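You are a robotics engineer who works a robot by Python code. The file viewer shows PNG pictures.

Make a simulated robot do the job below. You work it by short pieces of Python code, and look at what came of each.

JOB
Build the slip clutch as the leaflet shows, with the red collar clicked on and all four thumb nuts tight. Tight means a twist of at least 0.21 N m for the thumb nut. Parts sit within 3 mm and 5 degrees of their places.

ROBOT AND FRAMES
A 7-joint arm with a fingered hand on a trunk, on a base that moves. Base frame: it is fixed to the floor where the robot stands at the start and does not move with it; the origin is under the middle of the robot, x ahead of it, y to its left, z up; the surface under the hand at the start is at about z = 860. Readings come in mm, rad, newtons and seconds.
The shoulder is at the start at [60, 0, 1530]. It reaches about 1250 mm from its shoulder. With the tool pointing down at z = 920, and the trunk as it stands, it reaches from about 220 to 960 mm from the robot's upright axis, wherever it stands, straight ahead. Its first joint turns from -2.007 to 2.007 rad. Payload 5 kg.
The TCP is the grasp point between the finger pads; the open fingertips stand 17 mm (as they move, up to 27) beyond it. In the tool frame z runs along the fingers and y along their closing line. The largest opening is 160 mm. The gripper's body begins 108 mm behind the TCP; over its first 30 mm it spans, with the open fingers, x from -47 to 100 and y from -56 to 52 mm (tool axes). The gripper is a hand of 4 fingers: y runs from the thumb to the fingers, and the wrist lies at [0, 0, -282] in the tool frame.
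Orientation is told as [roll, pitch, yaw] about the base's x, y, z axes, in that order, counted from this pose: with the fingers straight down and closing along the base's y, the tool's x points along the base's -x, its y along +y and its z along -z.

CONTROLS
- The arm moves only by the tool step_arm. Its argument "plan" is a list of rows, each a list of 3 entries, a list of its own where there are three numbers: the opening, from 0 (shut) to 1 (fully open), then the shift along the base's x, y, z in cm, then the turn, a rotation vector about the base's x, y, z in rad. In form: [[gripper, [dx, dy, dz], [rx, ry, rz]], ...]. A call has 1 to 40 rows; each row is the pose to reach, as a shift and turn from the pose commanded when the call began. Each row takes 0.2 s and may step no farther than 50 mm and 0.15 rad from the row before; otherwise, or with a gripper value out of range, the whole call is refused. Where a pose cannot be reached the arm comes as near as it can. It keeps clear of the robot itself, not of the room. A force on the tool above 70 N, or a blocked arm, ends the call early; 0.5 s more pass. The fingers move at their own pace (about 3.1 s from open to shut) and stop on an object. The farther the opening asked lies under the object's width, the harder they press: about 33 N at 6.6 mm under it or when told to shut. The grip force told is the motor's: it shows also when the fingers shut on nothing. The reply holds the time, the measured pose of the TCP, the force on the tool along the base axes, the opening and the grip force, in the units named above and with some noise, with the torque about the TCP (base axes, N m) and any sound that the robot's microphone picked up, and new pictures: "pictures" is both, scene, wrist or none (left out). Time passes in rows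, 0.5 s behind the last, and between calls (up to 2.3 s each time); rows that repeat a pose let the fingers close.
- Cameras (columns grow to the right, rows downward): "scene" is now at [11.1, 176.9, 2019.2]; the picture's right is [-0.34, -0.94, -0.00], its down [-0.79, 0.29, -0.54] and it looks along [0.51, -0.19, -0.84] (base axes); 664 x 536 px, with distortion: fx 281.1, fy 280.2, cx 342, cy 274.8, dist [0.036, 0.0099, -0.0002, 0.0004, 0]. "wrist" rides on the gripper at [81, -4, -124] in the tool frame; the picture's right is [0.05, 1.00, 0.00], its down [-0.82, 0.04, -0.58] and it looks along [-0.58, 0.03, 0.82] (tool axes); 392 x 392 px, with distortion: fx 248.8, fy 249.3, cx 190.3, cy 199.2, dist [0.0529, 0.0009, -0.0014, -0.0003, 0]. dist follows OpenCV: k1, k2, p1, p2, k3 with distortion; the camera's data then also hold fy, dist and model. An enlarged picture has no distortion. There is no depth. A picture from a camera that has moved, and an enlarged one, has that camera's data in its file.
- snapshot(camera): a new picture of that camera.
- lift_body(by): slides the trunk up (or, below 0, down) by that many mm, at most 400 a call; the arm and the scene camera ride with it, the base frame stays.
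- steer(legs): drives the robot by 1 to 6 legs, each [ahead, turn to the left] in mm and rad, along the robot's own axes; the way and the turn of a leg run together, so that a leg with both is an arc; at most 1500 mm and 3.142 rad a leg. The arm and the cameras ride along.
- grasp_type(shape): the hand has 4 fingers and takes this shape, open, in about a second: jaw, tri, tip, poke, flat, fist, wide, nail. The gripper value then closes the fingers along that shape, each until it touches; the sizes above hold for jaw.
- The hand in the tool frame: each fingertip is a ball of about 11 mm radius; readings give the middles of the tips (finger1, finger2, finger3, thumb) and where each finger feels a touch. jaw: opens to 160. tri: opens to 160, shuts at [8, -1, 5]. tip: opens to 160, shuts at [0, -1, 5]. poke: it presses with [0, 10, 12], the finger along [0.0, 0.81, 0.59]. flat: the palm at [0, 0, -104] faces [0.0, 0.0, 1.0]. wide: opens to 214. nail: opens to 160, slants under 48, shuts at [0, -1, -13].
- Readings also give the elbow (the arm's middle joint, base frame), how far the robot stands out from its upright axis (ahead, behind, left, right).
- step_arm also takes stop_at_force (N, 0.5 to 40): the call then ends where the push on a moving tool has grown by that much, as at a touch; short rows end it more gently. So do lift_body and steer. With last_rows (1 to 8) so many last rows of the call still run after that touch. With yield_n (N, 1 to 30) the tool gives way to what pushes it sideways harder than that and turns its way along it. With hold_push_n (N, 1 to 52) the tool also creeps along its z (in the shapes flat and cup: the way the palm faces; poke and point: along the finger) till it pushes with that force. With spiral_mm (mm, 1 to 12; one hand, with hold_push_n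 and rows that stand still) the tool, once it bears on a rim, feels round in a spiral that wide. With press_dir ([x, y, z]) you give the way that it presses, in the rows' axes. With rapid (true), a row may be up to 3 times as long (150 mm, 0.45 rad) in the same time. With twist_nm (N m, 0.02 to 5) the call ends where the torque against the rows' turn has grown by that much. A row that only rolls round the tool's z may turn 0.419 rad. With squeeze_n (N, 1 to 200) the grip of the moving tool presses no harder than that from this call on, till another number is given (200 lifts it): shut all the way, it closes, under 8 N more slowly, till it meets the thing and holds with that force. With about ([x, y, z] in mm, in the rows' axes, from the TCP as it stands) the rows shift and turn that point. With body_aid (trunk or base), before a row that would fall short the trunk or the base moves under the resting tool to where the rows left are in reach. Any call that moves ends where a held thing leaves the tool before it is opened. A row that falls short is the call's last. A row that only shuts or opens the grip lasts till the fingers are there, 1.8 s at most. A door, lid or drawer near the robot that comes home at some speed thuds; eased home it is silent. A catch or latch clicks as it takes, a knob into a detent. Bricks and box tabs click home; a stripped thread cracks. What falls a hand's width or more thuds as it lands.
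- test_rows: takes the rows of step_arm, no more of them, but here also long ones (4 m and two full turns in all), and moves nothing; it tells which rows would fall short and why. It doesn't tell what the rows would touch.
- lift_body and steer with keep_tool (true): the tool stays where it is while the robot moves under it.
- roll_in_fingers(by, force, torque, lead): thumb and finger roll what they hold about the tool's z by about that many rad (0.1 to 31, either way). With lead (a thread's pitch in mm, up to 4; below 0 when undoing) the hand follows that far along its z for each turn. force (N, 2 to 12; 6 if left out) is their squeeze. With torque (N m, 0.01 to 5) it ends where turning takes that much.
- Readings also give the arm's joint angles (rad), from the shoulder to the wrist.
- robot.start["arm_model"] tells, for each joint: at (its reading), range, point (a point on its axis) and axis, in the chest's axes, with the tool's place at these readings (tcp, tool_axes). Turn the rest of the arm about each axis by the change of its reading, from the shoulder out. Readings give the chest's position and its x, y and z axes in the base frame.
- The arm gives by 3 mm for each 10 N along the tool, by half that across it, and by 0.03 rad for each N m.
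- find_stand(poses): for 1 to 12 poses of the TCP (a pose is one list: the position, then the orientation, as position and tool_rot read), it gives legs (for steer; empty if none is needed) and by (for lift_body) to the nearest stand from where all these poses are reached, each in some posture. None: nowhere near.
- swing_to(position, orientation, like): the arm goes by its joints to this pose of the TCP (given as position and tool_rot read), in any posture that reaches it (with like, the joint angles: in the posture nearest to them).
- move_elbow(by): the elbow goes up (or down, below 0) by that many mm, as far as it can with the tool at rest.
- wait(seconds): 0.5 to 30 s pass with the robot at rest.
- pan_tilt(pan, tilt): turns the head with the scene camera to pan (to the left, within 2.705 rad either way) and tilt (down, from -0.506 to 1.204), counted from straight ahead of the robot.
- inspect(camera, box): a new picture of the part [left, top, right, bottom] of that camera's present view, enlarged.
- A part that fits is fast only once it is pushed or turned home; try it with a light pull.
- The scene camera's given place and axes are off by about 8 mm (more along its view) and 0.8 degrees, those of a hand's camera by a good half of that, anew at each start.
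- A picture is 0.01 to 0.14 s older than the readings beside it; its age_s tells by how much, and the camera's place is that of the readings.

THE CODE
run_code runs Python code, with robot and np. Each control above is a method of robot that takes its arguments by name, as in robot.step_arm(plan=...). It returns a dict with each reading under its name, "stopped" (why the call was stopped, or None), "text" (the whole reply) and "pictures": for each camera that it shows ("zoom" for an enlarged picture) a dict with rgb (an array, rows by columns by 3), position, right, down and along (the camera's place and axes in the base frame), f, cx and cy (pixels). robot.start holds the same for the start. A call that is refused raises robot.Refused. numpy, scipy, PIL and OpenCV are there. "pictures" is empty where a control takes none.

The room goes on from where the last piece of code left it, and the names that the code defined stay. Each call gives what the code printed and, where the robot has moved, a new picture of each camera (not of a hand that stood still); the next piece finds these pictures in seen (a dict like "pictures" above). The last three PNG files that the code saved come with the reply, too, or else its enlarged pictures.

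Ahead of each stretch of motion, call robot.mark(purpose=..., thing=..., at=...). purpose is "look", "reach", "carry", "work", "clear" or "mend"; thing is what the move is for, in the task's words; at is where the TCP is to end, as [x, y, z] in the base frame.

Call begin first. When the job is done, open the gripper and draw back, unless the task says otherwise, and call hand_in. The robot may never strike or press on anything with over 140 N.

Request:
begin()

```text
The code runs in /workdir/runs/start0.
time_s: 0.0
position: [471.7, -369.4, 1132.1]
tool_rot: [0.0, 0.002, -0.001]
wrist_force: [-0.4, -0.2, -0.4]
wrist_torque: [0.02, 0.0, -0.02]
grip_width: 159.9
gripper_force: 0.1
shape: jaw
fingertips: [[30.1, 89.9, 6.9], [0.0, 90.3, 7.4], [-30.3, 89.9, 6.5], [0.4, -92.1, 3.2]]
joint angles: [0.848, 0.808, 0.138, 2.072, -0.36, 0.284, -1.977]
elbow: [323.5, -285.9, 1844.4]
trunk travel left (down, up): [-885.0, 105.0]
robot x, y, heading: [2.5, -2.8, -0.0]
stands out: [535.0, 310.0, 350.0, 478.0]
chest position: [0.5, 0.2, 1530.8]
chest axes: [[1.0, 0.0, -0.0001], [0.0, 1.0, 0.0001], [0.0001, -0.0001, 1.0]]
head pan, tilt: [-0.353, 0.997]
at 0 s; pictures: scene, wrist
```

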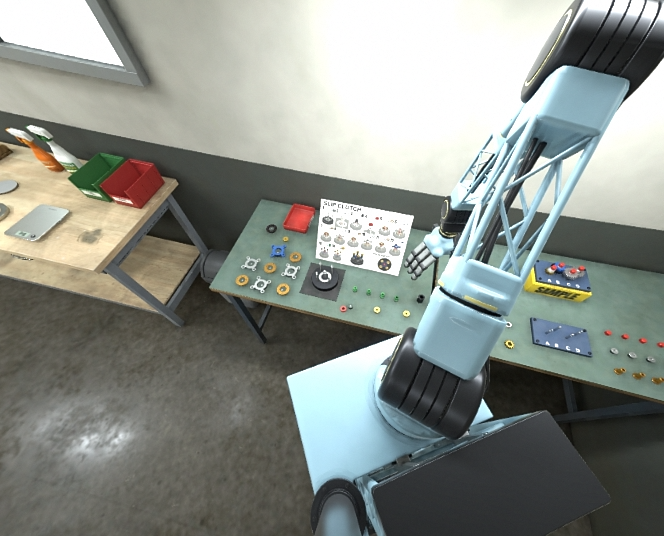

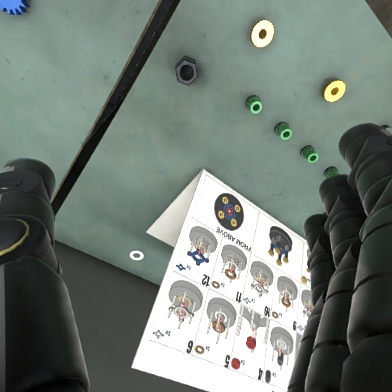

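```python
from PIL import Image
import cv2, json
print(robot.start.keys())
print(robot.start['arm_model'])
def save(p,name,scale=1):
    im=Image.fromarray(p['rgb'])
    if scale!=1: im=im.resize((int(im.width*scale),int(im.height*scale)),Image.LANCZOS)
    im.save(name)
r=robot.inspect(camera='scene',box=[310,190,420,285])
print(r['text'])
p=r['pictures']['zoom']; print({k:v for k,v in p.items() if k!='rgb'}, p['rgb'].shape)
save(p,'leaf.png')
r=robot.inspect(camera='scene',box=[225,195,345,315]); save(r['pictures']['zoom'],'left.png')
r=robot.inspect(camera='scene',box=[300,245,430,335]); save(r['pictures']['zoom'],'mid.png')
```

```text
dict_keys(['stopped', 'text', 'time_s', 'position', 'tool_rot', 'wrist_force', 'wrist_torque', 'grip_width', 'gripper_force', 'shape', 'fingertips', 'joint angles', 'elbow', 'trunk travel left (down, up)', 'robot x, y, heading', 'stands out', 'chest position', 'chest axes', 'head pan, tilt', 'pictures', 'arm_model'])
{'at': [0.84858, 0.80739, 0.13736, 2.07153, -0.36006, 0.28484, -1.97728], 'range': [[-1.95477, 1.95477], [-0.31416, 2.70526], [-2.56563, 2.56563], [0.03491, 2.56563], [-2.86234, 2.86234], [-2.00713, 2.00713], [-3.00197, 3.00197]], 'point': [[59.9, 0.2, -99.9], [59.9, 0.2, 0.1], [131.4, -81.0, 103.6], [322.3, -288.7, 314.4], [390.0, -334.4, 184.2], [470.8, -369.3, -116.5], [470.8, -369.3, -186.5]], 'axis': [[0.0001, -0.0001, -1.0], [0.7503, 0.6611, 0.0], [0.4776, -0.542, 0.6915], [0.6807, 0.7259, 0.0989], [0.2581, -0.1113, -0.9597], [0.3955, 0.9185, -0.0001], [0.0, -0.0001, -1.0]], 'slides': [False, False, False, False, False, False, False], 'tcp': [470.8, -369.3, -398.2], 'tool_axes': [[-1.0, 0.0001, 0.0], [0.0001, 1.0, -0.0001], [0.0, -0.0001, -1.0]]}
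5.65 times; it has an f, cx and cy of its own
{'position': array([  11.1,  176.9, 2019.2]), 'right': array([-3.449e-01, -9.386e-01, -1.000e-04]), 'down': array([-0.7878,  0.2895, -0.5436]), 'along': array([ 0.5103, -0.1874, -0.8393]), 'f': 1587.3, 'cx': 202.8, 'cy': 478.6, 'age_s': 0.041} (536, 664, 3)
at 0 s; pictures: leaf.png, left.png, mid.png
```

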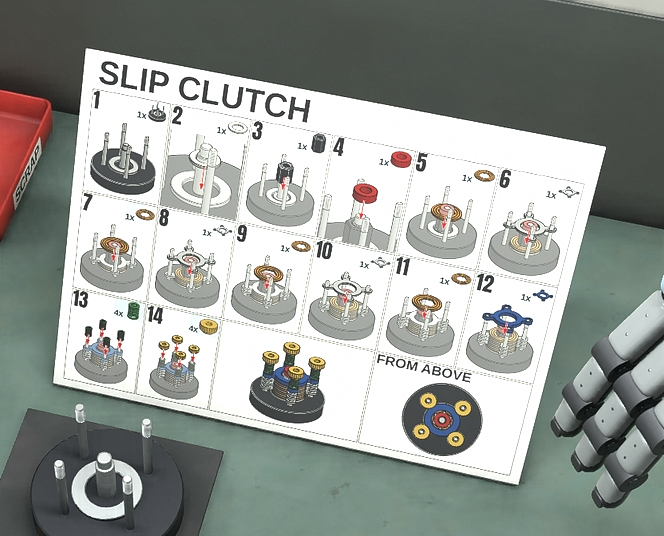

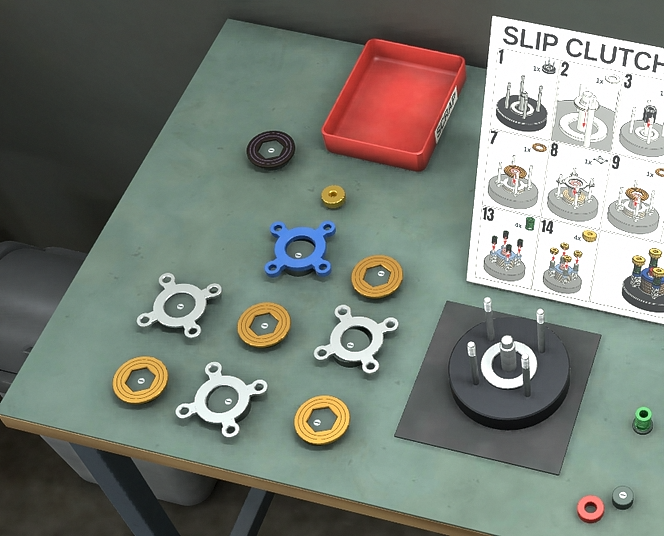

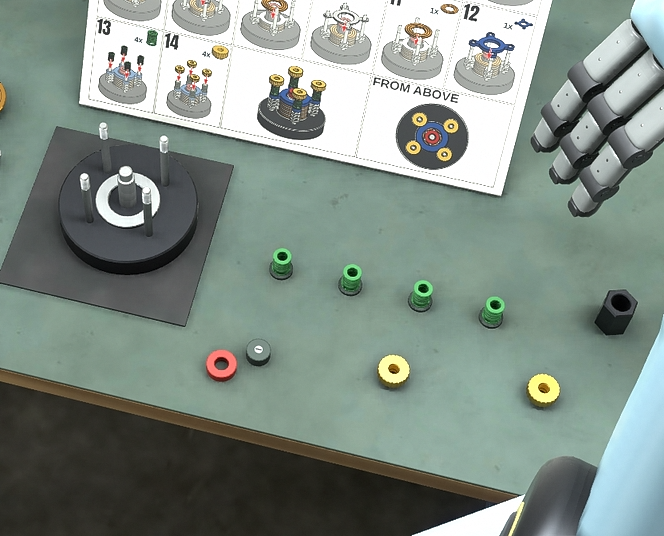

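```python
def zoom(cam,box,name,scale=1):
    r=robot.inspect(camera=cam,box=box); p=r['pictures']['zoom']; save(p,name,scale); return p
p=zoom('scene',[318,198,368,240],'a.png',1.5)
p=zoom('scene',[362,205,416,250],'b.png',1.5)
p=zoom('scene',[315,235,400,278],'c.png',1.5)
```

```text
at 0 s; pictures: a.png, b.png, c.png
```

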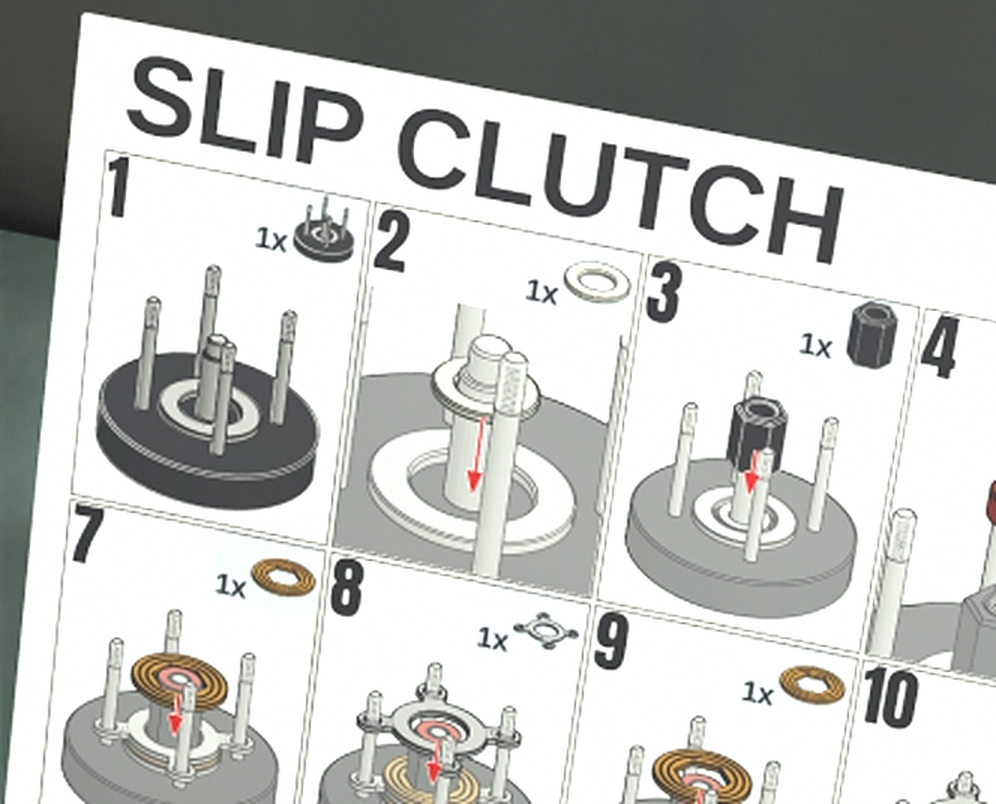

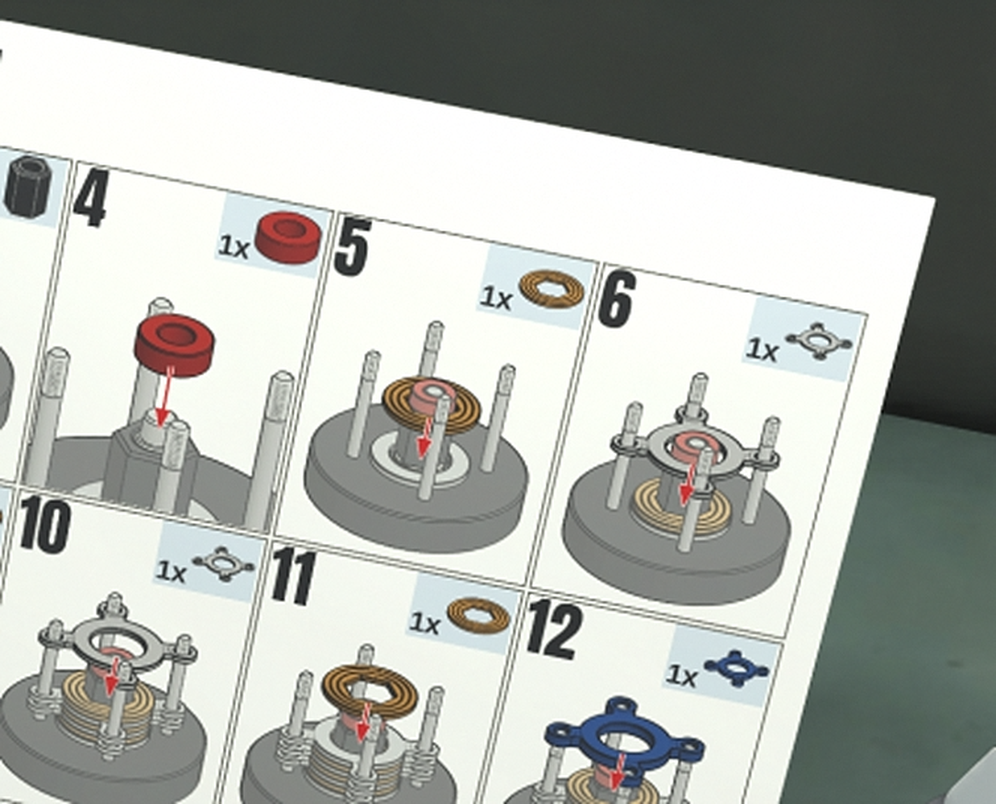

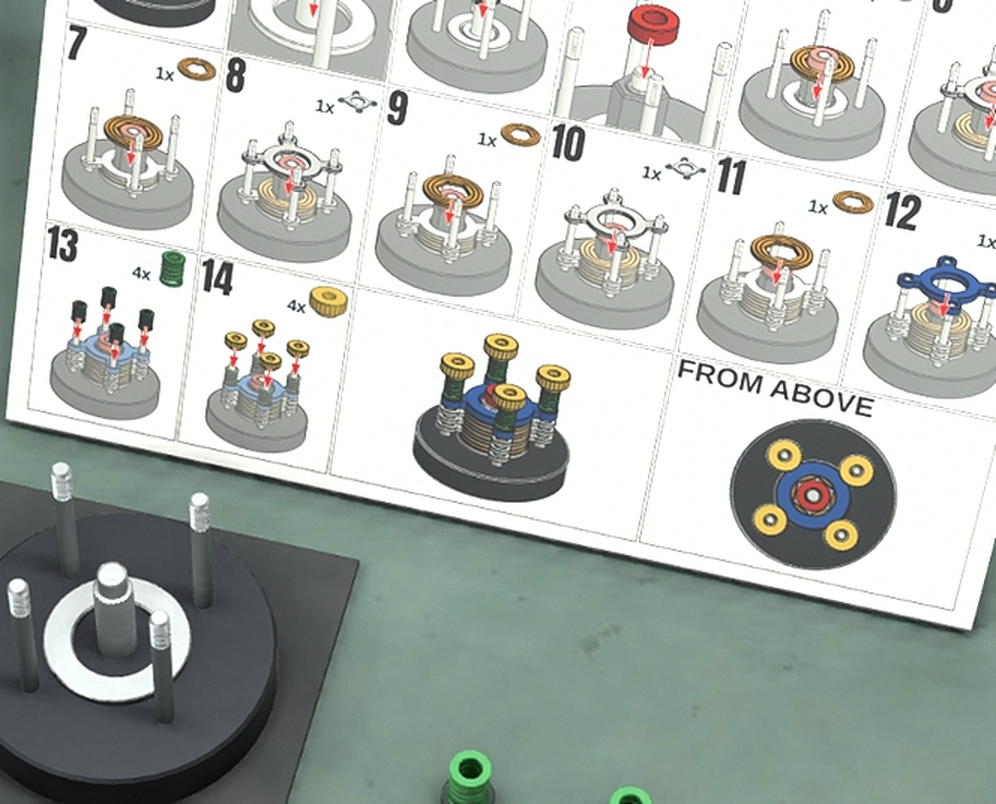

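```python
p=zoom('wrist',[130,250,300,392],'a.png',2)
p=zoom('wrist',[170,160,320,310],'b.png',2)
p=zoom('scene',[480,230,664,400],'c.png',1.5)
```

```text
at 0 s; pictures: a.png, b.png, c.png
```

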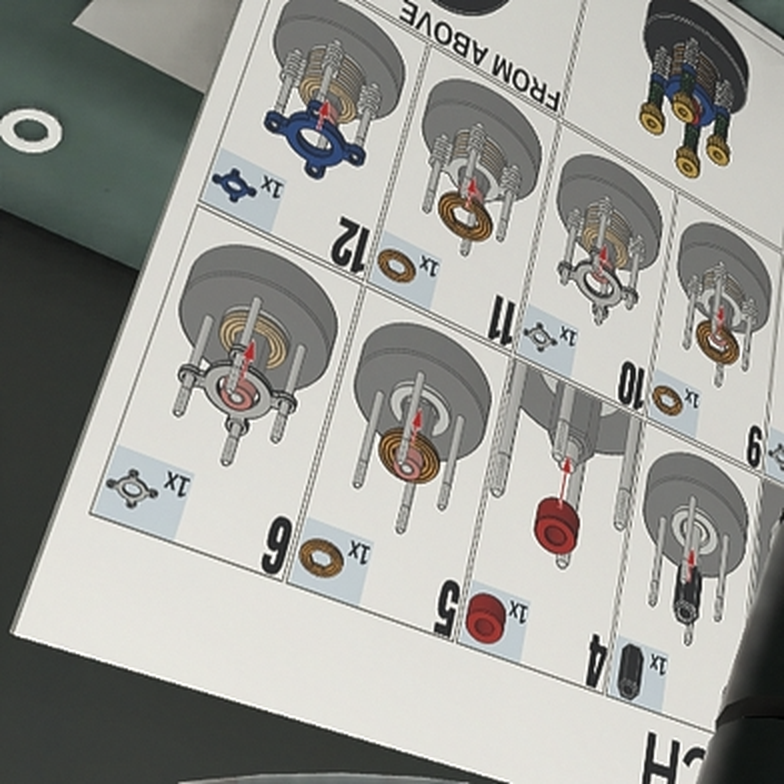

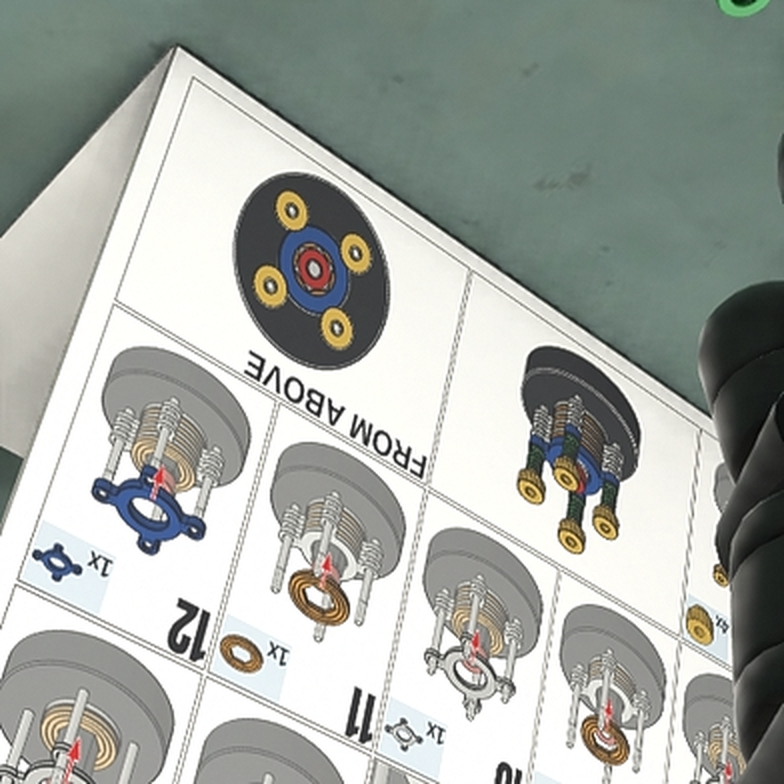

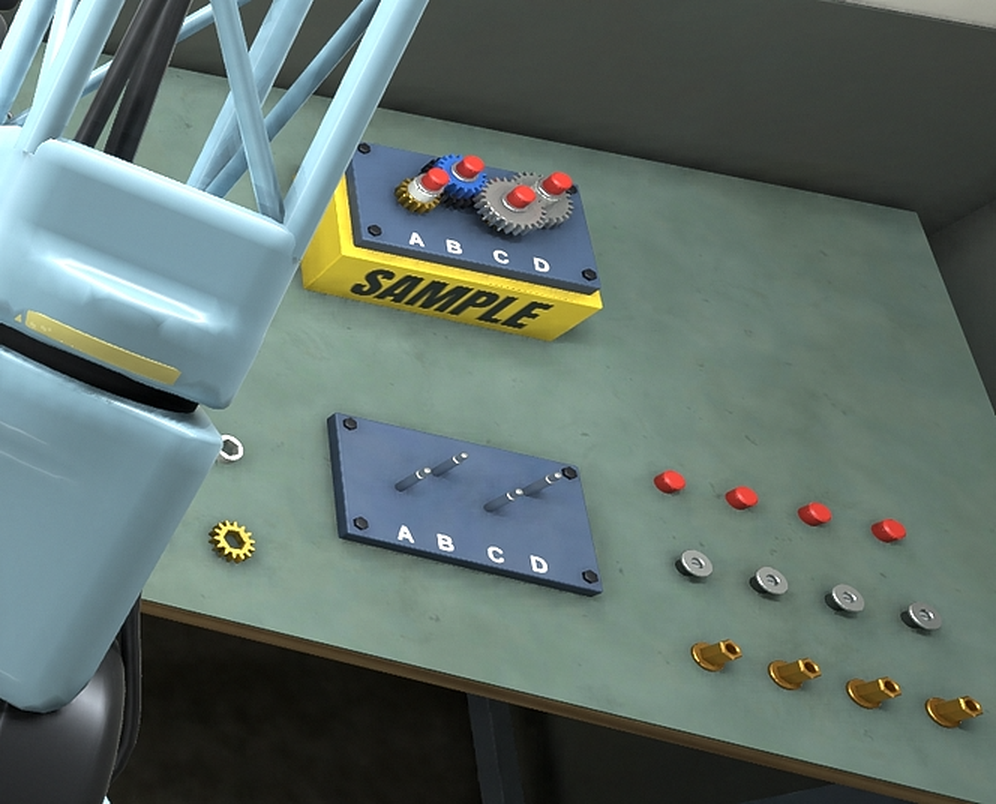

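```python
from scipy.spatial.transform import Rotation as Rot
def ray(p,u,v):
    if 'dist' in p and p.get('dist') is not None:
        K=np.array([[p['f'],0,p['cx']],[0,p.get('fy',p['f']),p['cy']],[0,0,1]])
        x,y=cv2.undistortPoints(np.array([[[u,v]]],float),K,np.array(p['dist'],float))[0,0]
    else:
        x=(u-p['cx'])/p['f']; y=(v-p['cy'])/p.get('fy',p['f'])
    d=np.array(p['along'])+x*np.array(p['right'])+y*np.array(p['down'])
    return np.array(p['position'],float), d/np.linalg.norm(d)
def hit(p,u,v,z):
    o,d=ray(p,u,v); return o+d*(z-o[2])/d[2]
def proj(p,P):
    P=np.atleast_2d(np.array(P,float))-np.array(p['position'])
    c=np.stack([P@np.array(p['right']),P@np.array(p['down']),P@np.array(p['along'])],1)
    K=np.array([[p['f'],0,p['cx']],[0,p.get('fy',p['f']),p['cy']],[0,0,1]])
    dist=np.array(p['dist'],float) if p.get('dist') is not None else np.zeros(5)
    return cv2.projectPoints(c,np.zeros(3),np.zeros(3),K,dist)[0][:,0]
S0=robot.start['pictures']['scene']; W0=robot.start['pictures']['wrist']
print({k:v for k,v in W0.items() if k!='rgb'})
print({k:v for k,v in S0.items() if k!='rgb'})
np.set_printoptions(precision=2,suppress=True)
for n,uv in dict(washer=(137,256),hub=(187,72),nut=(262,33),nut2=(334,91),s4=(255,105),s3=(284,131),s2=(310,155),leafc=(203,170),leafback=(146,233)).items(): print(n,hit(W0,*uv,860))
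for n,uv in dict(base=(324,279),hub=(421,299),nut=(406,314),nut2=(377,310),nut3=(286,239),s4=(396,299),s1=(355,289),collar=(343,309),leafR=(398,276),leafL=(316,259),d1=(241,280),d2=(283,289),blue=(279,251)).items(): print(n,hit(S0,*uv,860))
p=zoom('wrist',[0,0,200,200],'a.png',2)
p=zoom('wrist',[196,0,392,196],'b.png',2)
p=zoom('wrist',[40,180,200,340],'c.png',2)
```

```text
{'position': array([ 389.1, -374. , 1255.9]), 'right': array([-5.120e-02,  9.987e-01, -3.000e-04]), 'down': array([0.8159, 0.042 , 0.5766]), 'along': array([ 0.5758,  0.0292, -0.817 ]), 'f': 248.8, 'cx': 190.3, 'cy': 199.2, 'fy': 249.3, 'dist': array([ 0.0529,  0.0009, -0.0014, -0.0003,  0.    ]), 'model': 'radial', 'age_s': 0.045}
{'position': array([  11.1,  176.9, 2019.2]), 'right': array([-3.449e-01, -9.386e-01, -1.000e-04]), 'down': array([-0.7878,  0.2895, -0.5436]), 'along': array([ 0.5103, -0.1874, -0.8393]), 'f': 281.1, 'cx': 342.0, 'cy': 274.8, 'fy': 280.2, 'dist': array([ 0.036 ,  0.0099, -0.0002,  0.0004,  0.    ]), 'model': 'radial', 'age_s': 0.041}
washer [ 834.49 -474.52  860.  ]
hub [ 448.68 -375.75  860.  ]
nut [ 400.07 -280.21  860.  ]
nut2 [ 464.82 -160.01  860.  ]
s4 [ 488.12 -270.34  860.  ]
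s3 [ 525.99 -215.43  860.  ]
s2 [ 565.57 -160.09  860.  ]
leafc [ 602.95 -340.33  860.  ]
leafback [ 761.64 -450.35  860.  ]
base [723.19   8.7  860.  ]
hub [ 463.57 -379.52  860.  ]
nut [ 419.05 -279.21  860.  ]
nut2 [ 481.86 -165.15  860.  ]
nut3 [1033.85  120.19  860.  ]
s4 [ 503.24 -271.    860.  ]
s1 [ 618.8  -112.12  860.  ]
collar [539.7  -22.03 860.  ]
leafR [ 614.81 -336.6   860.  ]
leafL [851.98   9.28 860.  ]
d1 [856.1  386.73 860.  ]
d2 [736.9  208.96 860.  ]
blue [967.21 174.02 860.  ]
at 0 s; pictures: a.png, b.png, c.png
```

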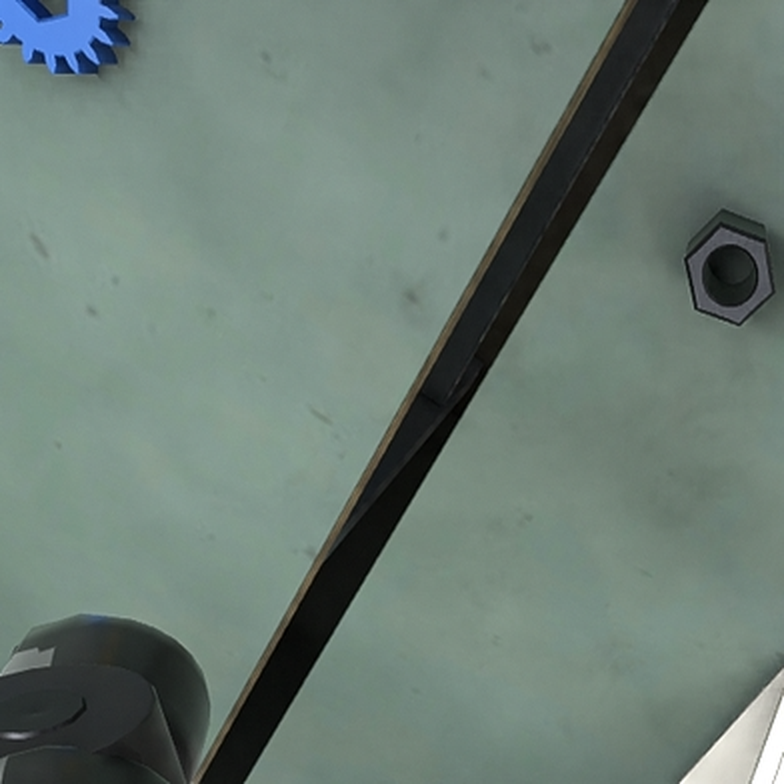

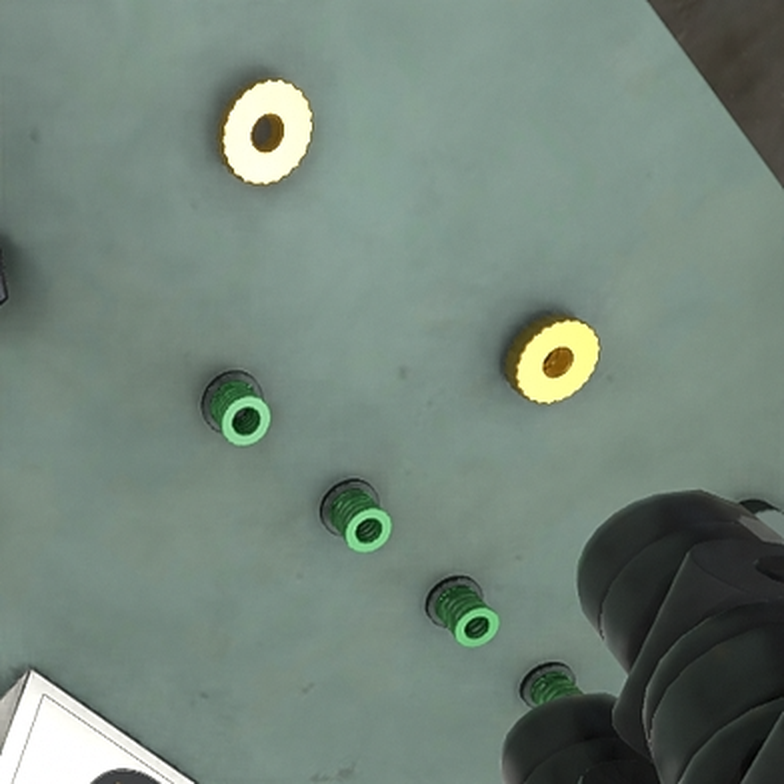

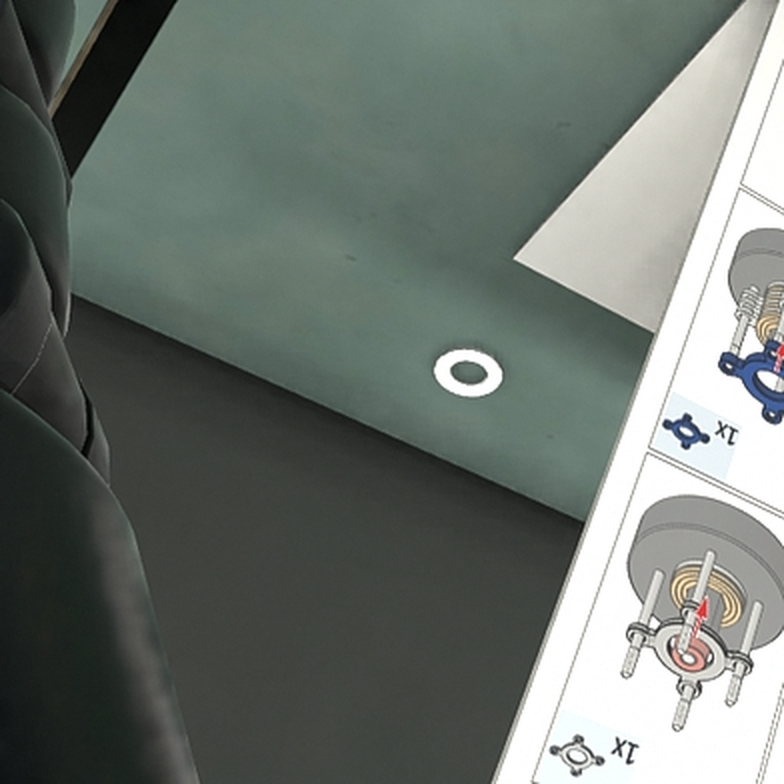

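```python
p=zoom('scene',[385,200,495,345],'a.png',1.5)
p=zoom('scene',[255,195,325,250],'b.png',1.5)
p=zoom('scene',[230,245,310,305],'c.png',1.5)
```

```text
at 0 s; pictures: a.png, b.png, c.png
```

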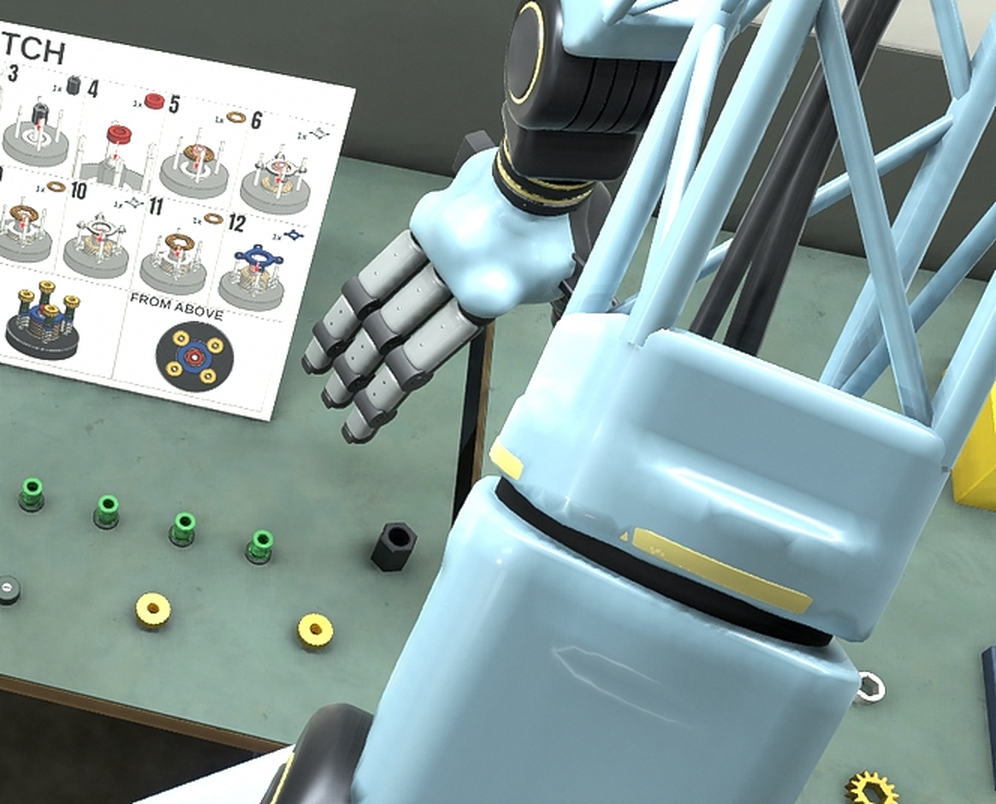

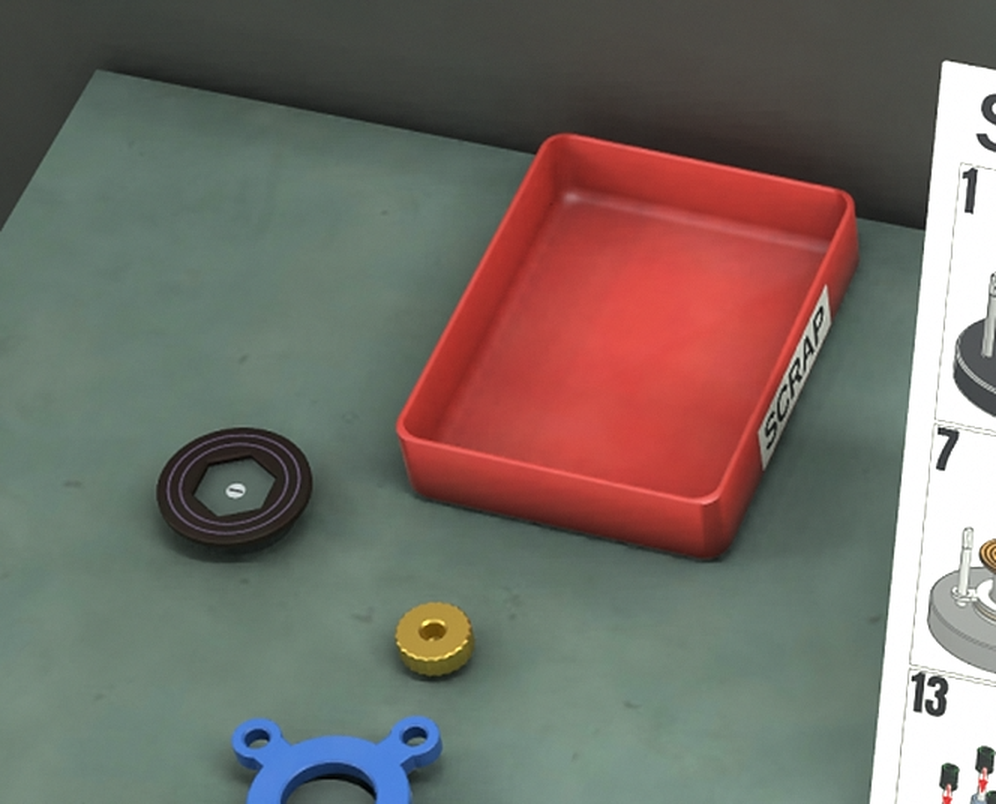

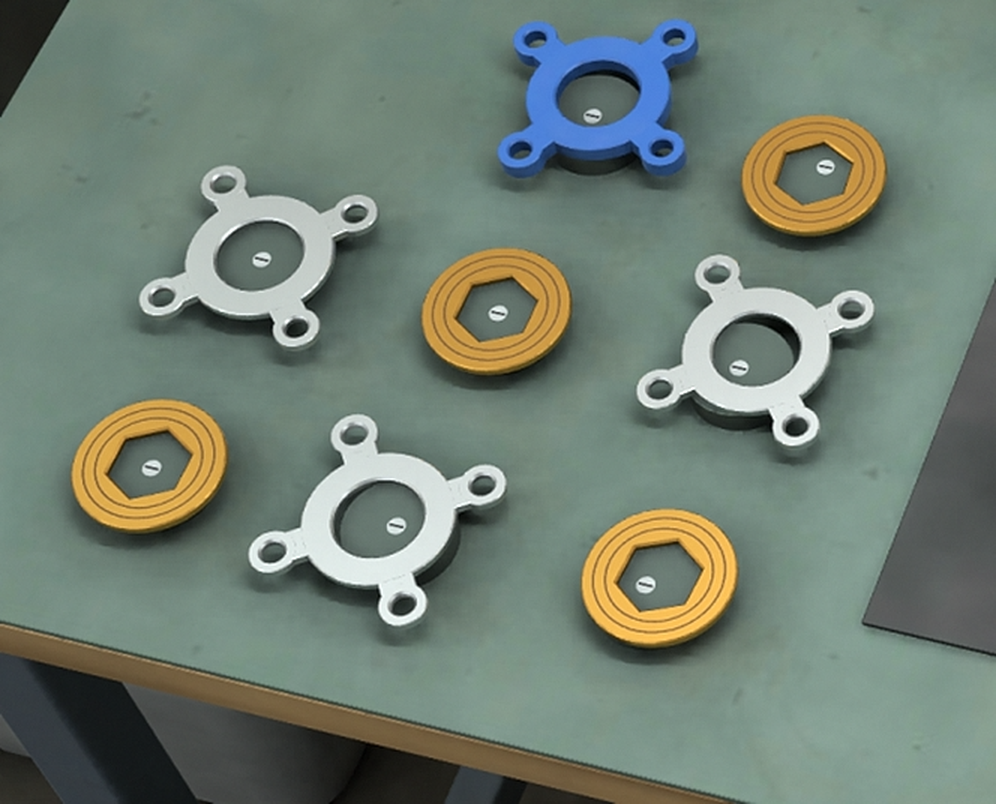

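```python
for n,uv in dict(tabFL=(209,288),tabBL=(262,199),tabF2=(400,331),tabF3=(650,396),tabB=(600,264)).items(): print(n,hit(S0,*uv,860))
pA=zoom('scene',[295,245,355,305],'a.png',1.5); print(pA['f'])
pB=zoom('scene',[335,280,415,325],'b.png',1.5)
pC=zoom('scene',[200,280,500,536],'c.png',1.5)
print(robot.start['text'])
```

```text
tabFL [862.87 534.5  860.  ]
tabBL [1382.36  177.6   860.  ]
tabF2 [ 355.72 -217.49  860.  ]
tabF3 [-171.97 -957.75  860.  ]
tabB [  341.95 -1280.59   860.  ]
2502.9
time_s: 0.0
position: [471.7, -369.4, 1132.1]
tool_rot: [0.0, 0.002, -0.001]
wrist_force: [-0.4, -0.2, -0.4]
wrist_torque: [0.02, 0.0, -0.02]
grip_width: 159.9
gripper_force: 0.1
shape: jaw
fingertips: [[30.1, 89.9, 6.9], [0.0, 90.3, 7.4], [-30.3, 89.9, 6.5], [0.4, -92.1, 3.2]]
joint angles: [0.848, 0.808, 0.138, 2.072, -0.36, 0.284, -1.977]
elbow: [323.5, -285.9, 1844.4]
trunk travel left (down, up): [-885.0, 105.0]
robot x, y, heading: [2.5, -2.8, -0.0]
stands out: [535.0, 310.0, 350.0, 478.0]
chest position: [0.5, 0.2, 1530.8]
chest axes: [[1.0, 0.0, -0.0001], [0.0, 1.0, 0.0001], [0.0001, -0.0001, 1.0]]
head pan, tilt: [-0.353, 0.997]
at 0 s; pictures: a.png, b.png, c.png
```

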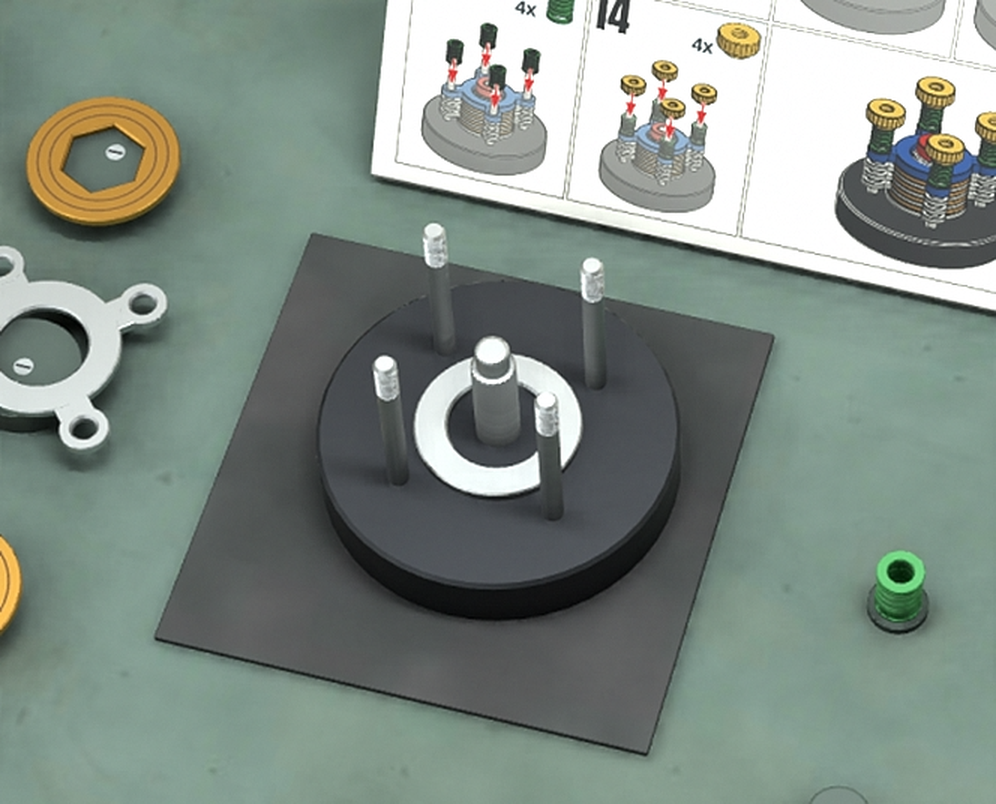

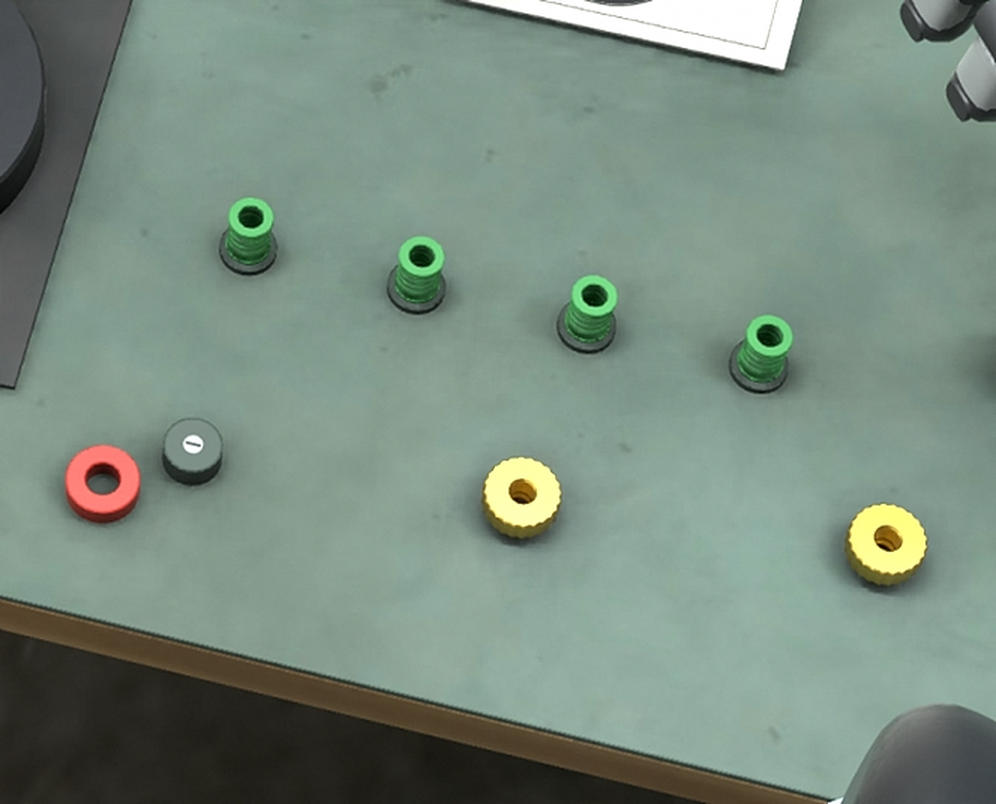

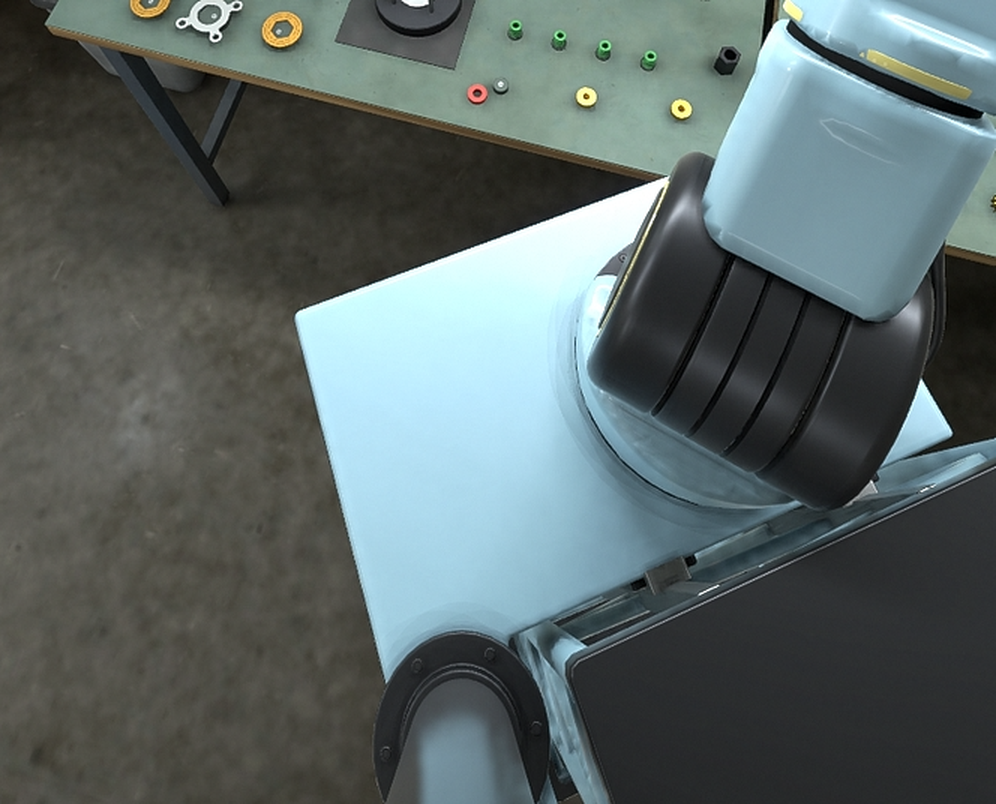

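```python
def tri(obs):
    A=np.zeros((3,3));b=np.zeros(3)
    rs=[ray(p,*uv) for p,uv in obs]
    for o,d in rs:
        M=np.eye(3)-np.outer(d,d);A+=M;b+=M@o
    X=np.linalg.solve(A,b)
    return X,[float(np.linalg.norm(np.cross(X-o,d))) for o,d in rs]
TH=-0.593
A_=np.array([np.cos(TH),np.sin(TH),0]);B_=np.array([-np.sin(TH),np.cos(TH),0])
def ab(P): P=np.array(P,float);return np.array([P@A_,P@B_,P[2]])
def xyz(a,b,z): return a*A_+b*B_+np.array([0,0,z])
X,e=tri([(W0,(131.5,369)),(S0,(414,215.5))]);print('leaf top R',X,ab(X),e)
X,e=tri([(W0,(203.5,169)),(S0,(398,276))]);print('leaf bot R',X,ab(X),e)
for n,uv in dict(washer=(137,256),leafc=(203.5,169),leafback=(146,233),back1=(55,241),back2=(158,287)).items(): print(n,ab(hit(W0,*uv,860)))
for n,uv in dict(tabBL=(262,199),tabB=(600,264),leafR=(398,276),leafL=(316,259),FL=(209,288),F2=(400,331)).items(): print(n,ab(hit(S0,*uv,860)))
# legs
for n,uv,z in [('legL foot',(266,342),0),('legR2',(568,385),820)]: print(n,ab(hit(S0,*uv,z)))
# base sizes from zoom pA (saved at 1.5x)
def h15(p,u,v,z): return hit(p,u/1.5,v/1.5,z)
for z in (880,885):
    print(z,np.linalg.norm(h15(pA,318,432,z)-h15(pA,680,432,z)), np.linalg.norm(h15(pA,414,424,z)-h15(pA,583,424,z)))
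    st=[h15(pA,*uv,z) for uv in [(443,347),(595,382),(552,512),(397,478)]]
    print([np.linalg.norm(st[i]-st[(i+1)%4]) for i in range(4)],np.mean(st,0),ab(np.mean(st,0)))
    for s,uv in zip(st,[(434,231),(592,266),(547,400),(385,363)]):
        o,d=ray(pA,uv[0]/1.5,uv[1]/1.5); t=((s-o)[:2]@d[:2])/(d[:2]@d[:2]); print('  top',o+t*d,ab(s))
print('disc',np.linalg.norm(h15(pA,27,160,875)-h15(pA,180,160,875)))
print('nut',np.linalg.norm(h15(pB,483,495,872)-h15(pB,562,495,872)),'collar',np.linalg.norm(h15(pB,66,480,872)-h15(pB,140,480,872)),'spring',np.linalg.norm(h15(pB,399,256,885)-h15(pB,445,256,885)))
```

```text
leaf top R [ 740.14 -427.59 1121.22] [ 852.74   59.04 1121.22] [0.1895672514910405, 0.1895672514912479]
leaf bot R [ 612.17 -338.79  851.86] [696.99  61.16 851.86] [6.104604070779492, 6.104604070779737]
washer [957.21  72.85 860.  ]
leafc [688.09  54.19 860.  ]
leafback [883.28  52.18 860.  ]
back1 [1020.28  -92.98  860.  ]
back2 [1025.54  174.25  860.  ]
tabBL [1047.09  919.81  860.  ]
tabB [ 999.23 -870.85  860.  ]
leafR [697.95  64.46 860.  ]
leafL [701.34 483.83 860.  ]
FL [416.84 925.46 860.  ]
F2 [416.53  18.44 860.  ]
legL foot [470.99 868.42   0.  ]
legR2 [ 372.24 -651.55  820.  ]
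880 130.14119169190414 60.840024082928636
[np.float64(57.792578203818344), np.float64(56.897460126545006), np.float64(57.42001394142539), np.float64(57.925218738818906)] [720.14   3.83 880.  ] [595.05 405.63 880.  ]
  top [760.27   9.71 952.54] [624.52 434.28 880.  ]
  top [726.72 -36.98 953.25] [622.99 376.5  880.  ]
  top [679.93  -4.68 952.93] [566.1  377.17 880.  ]
  top [712.47  42.42 954.01] [566.59 434.58 880.  ]
885 129.56999615252604 60.572994482845615
[np.float64(57.53892398066255), np.float64(56.64773461686046), np.float64(57.16799491956172), np.float64(57.670982350393544)] [717.03   4.59 885.  ] [592.04 404.52 885.  ]
  top [756.99  10.45 957.22] [621.38 433.04 885.  ]
  top [723.58 -36.04 957.93] [619.86 375.52 885.  ]
  top [676.99  -3.89 957.61] [563.22 376.18 885.  ]
  top [709.39  43.01 958.68] [563.71 433.35 885.  ]
disc 57.951466742525476
nut 28.459240410984933 collar 26.727164767544576 spring 17.080391712981857
at 0 s; pictures: none, as the robot has not moved
```

```python
LOG=[]; PICS=[]
def keep(r,tag=''):
    LOG.append((tag,{k:v for k,v in r.items() if k!='pictures'}))
    for c,p in r.get('pictures',{}).items(): PICS.append((tag,c,p,{k:v for k,v in r.items() if k!='pictures'}))
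    global last
    if 'position' in r: last=r
    return r
keep(robot.start,'start')
print(robot.find_stand(poses=[[list(xyz(960,75,870)),[0,0,TH]],[list(xyz(790,677,870)),[0,0,TH]],[list(xyz(493,799,870)),[0,0,TH]],[list(xyz(588,-58,880)),[0,0,TH]]])['text'])
robot.mark(purpose='reach',thing='the stand in front of the clutch base',at=[865,285,1132])
r=keep(robot.steer(legs=[[0,0.74],[360,0]]),'drive1'); print(r['text'])
```

```text
Traceback (most recent call last):
  File "code8", line 10, in <module>
    print(robot.find_stand(poses=[[list(xyz(960,75,870)),[0,0,TH]],[list(xyz(790,677,870)),[0,0,TH]],[list(xyz(493,799,870)),[0,0,TH]],[list(xyz(588,-58,880)),[0,0,TH]]])['text'])
          ~~~~~~~~~~~~~~~~^^^^^^^^^^^^^^^^^^^^^^^^^^^^^^^^^^^^^^^^^^^^^^^^^^^^^^^^^^^^^^^^^^^^^^^^^^^^^^^^^^^^^^^^^^^^^^^^^^^^^^^^^^^^^^^^^^^^^^^^^^^^^^^^^^^^^^^^^^^^^^^^
Refused: a pose must be a list of 6 entries
at 0 s; pictures: none, as the robot has not moved
```

```python
print(robot.find_stand(poses=[[float(v) for v in xyz(*q)]+[0,0,TH] for q in [(960,75,870),(790,677,870),(493,799,870),(588,-58,880)]])['text'])
robot.mark(purpose='reach',thing='the stand in front of the clutch base',at=[865,285,1132])
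r=keep(robot.steer(legs=[[0,0.74],[360,0]]),'drive1'); print(r['text'])
```

```text
legs: [[0.0, 0.244], [309.2, 0.0], [0.0, -0.244]]
by: -100.0
time_s: 4.5
position: [859.3, 294.6, 1132.3]
tool_rot: [0.001, 0.0, 0.749]
wrist_force: [0.9, -0.1, 0.0]
wrist_torque: [0.02, -0.06, 0.01]
grip_width: 159.9
gripper_force: 0.0
shape: jaw
fingertips: [[30.5, 90.1, 5.6], [0.3, 89.8, 6.4], [-29.9, 90.1, 5.8], [0.4, -92.1, 3.2]]
joint angles: [0.848, 0.808, 0.138, 2.072, -0.361, 0.286, -1.976]
elbow: [697.4, 255.5, 1845.3]
trunk travel left (down, up): [-885.0, 105.0]
robot x, y, heading: [262.5, 245.0, 0.748]
stands out: [534.0, 310.0, 350.0, 478.0]
chest position: [261.5, 244.9, 1529.5]
chest axes: [[0.7322, 0.681, 0.0005], [-0.681, 0.7322, 0.0001], [-0.0003, -0.0005, 1.0]]
head pan, tilt: [-0.353, 0.997]
at 4 s; pictures: scene, wrist
```

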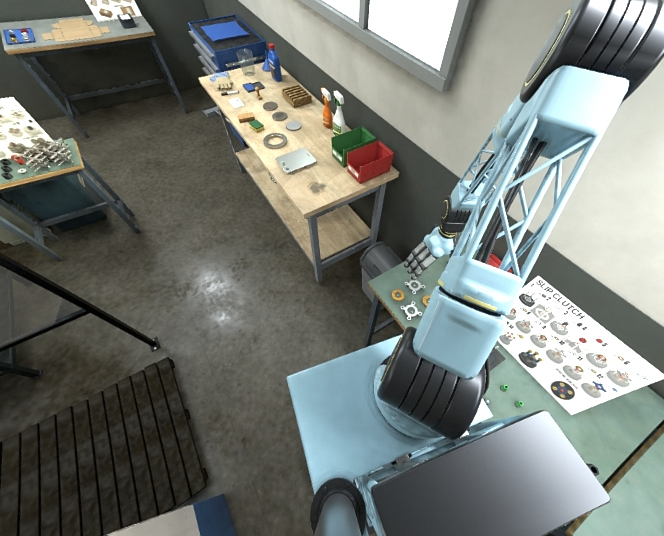

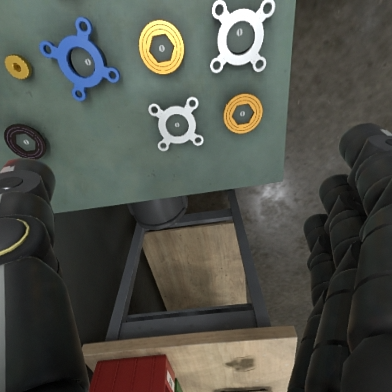

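```python
Z={}
def zk(tag,cam,box,name=None,scale=1):
    r=robot.inspect(camera=cam,box=[float(v) for v in box]); p=r['pictures']['zoom']; p['cam']=cam; p['state']={k:v for k,v in last.items() if k!='pictures'}; Z[tag]=p
    if name: save(p,name,scale)
    return p
zk('d1_w1','wrist',[0,0,130,130],'a.png',2); zk('d1_w2','wrist',[130,0,290,160],'b.png',2)
zk('d1_s1','scene',[480,260,664,440],'c.png',1.5)
W1=seen['wrist']; S1=seen['scene']
robot.mark(purpose='reach',thing='the stand in front of the clutch base',at=[450,-325,1132])
r=keep(robot.steer(legs=[[0,TH-0.748]]),'drive2'); print(r['text'])
r=keep(robot.pan_tilt(pan=0.0,tilt=0.997),'head'); 
```

```text
time_s: 8.3
position: [436.8, -327.1, 1130.6]
tool_rot: [0.002, 0.001, -0.61]
wrist_force: [-0.3, 0.8, 0.0]
wrist_torque: [0.04, -0.01, 0.03]
grip_width: 159.9
gripper_force: 0.1
shape: jaw
fingertips: [[30.5, 90.1, 5.6], [0.3, 89.8, 6.4], [-29.9, 90.1, 5.8], [0.4, -92.1, 3.2]]
joint angles: [0.85, 0.808, 0.14, 2.072, -0.361, 0.284, -1.976]
elbow: [360.0, -173.2, 1844.4]
trunk travel left (down, up): [-885.0, 105.0]
robot x, y, heading: [267.1, 245.7, -0.612]
stands out: [534.0, 310.0, 350.0, 477.0]
chest position: [261.9, 245.3, 1529.5]
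chest axes: [[0.8191, -0.5736, -0.0001], [0.5736, 0.8191, 0.0002], [0.0, -0.0002, 1.0]]
head pan, tilt: [-0.353, 0.997]
at 10 s; pictures: scene, wrist, a.png, b.png, c.png
```

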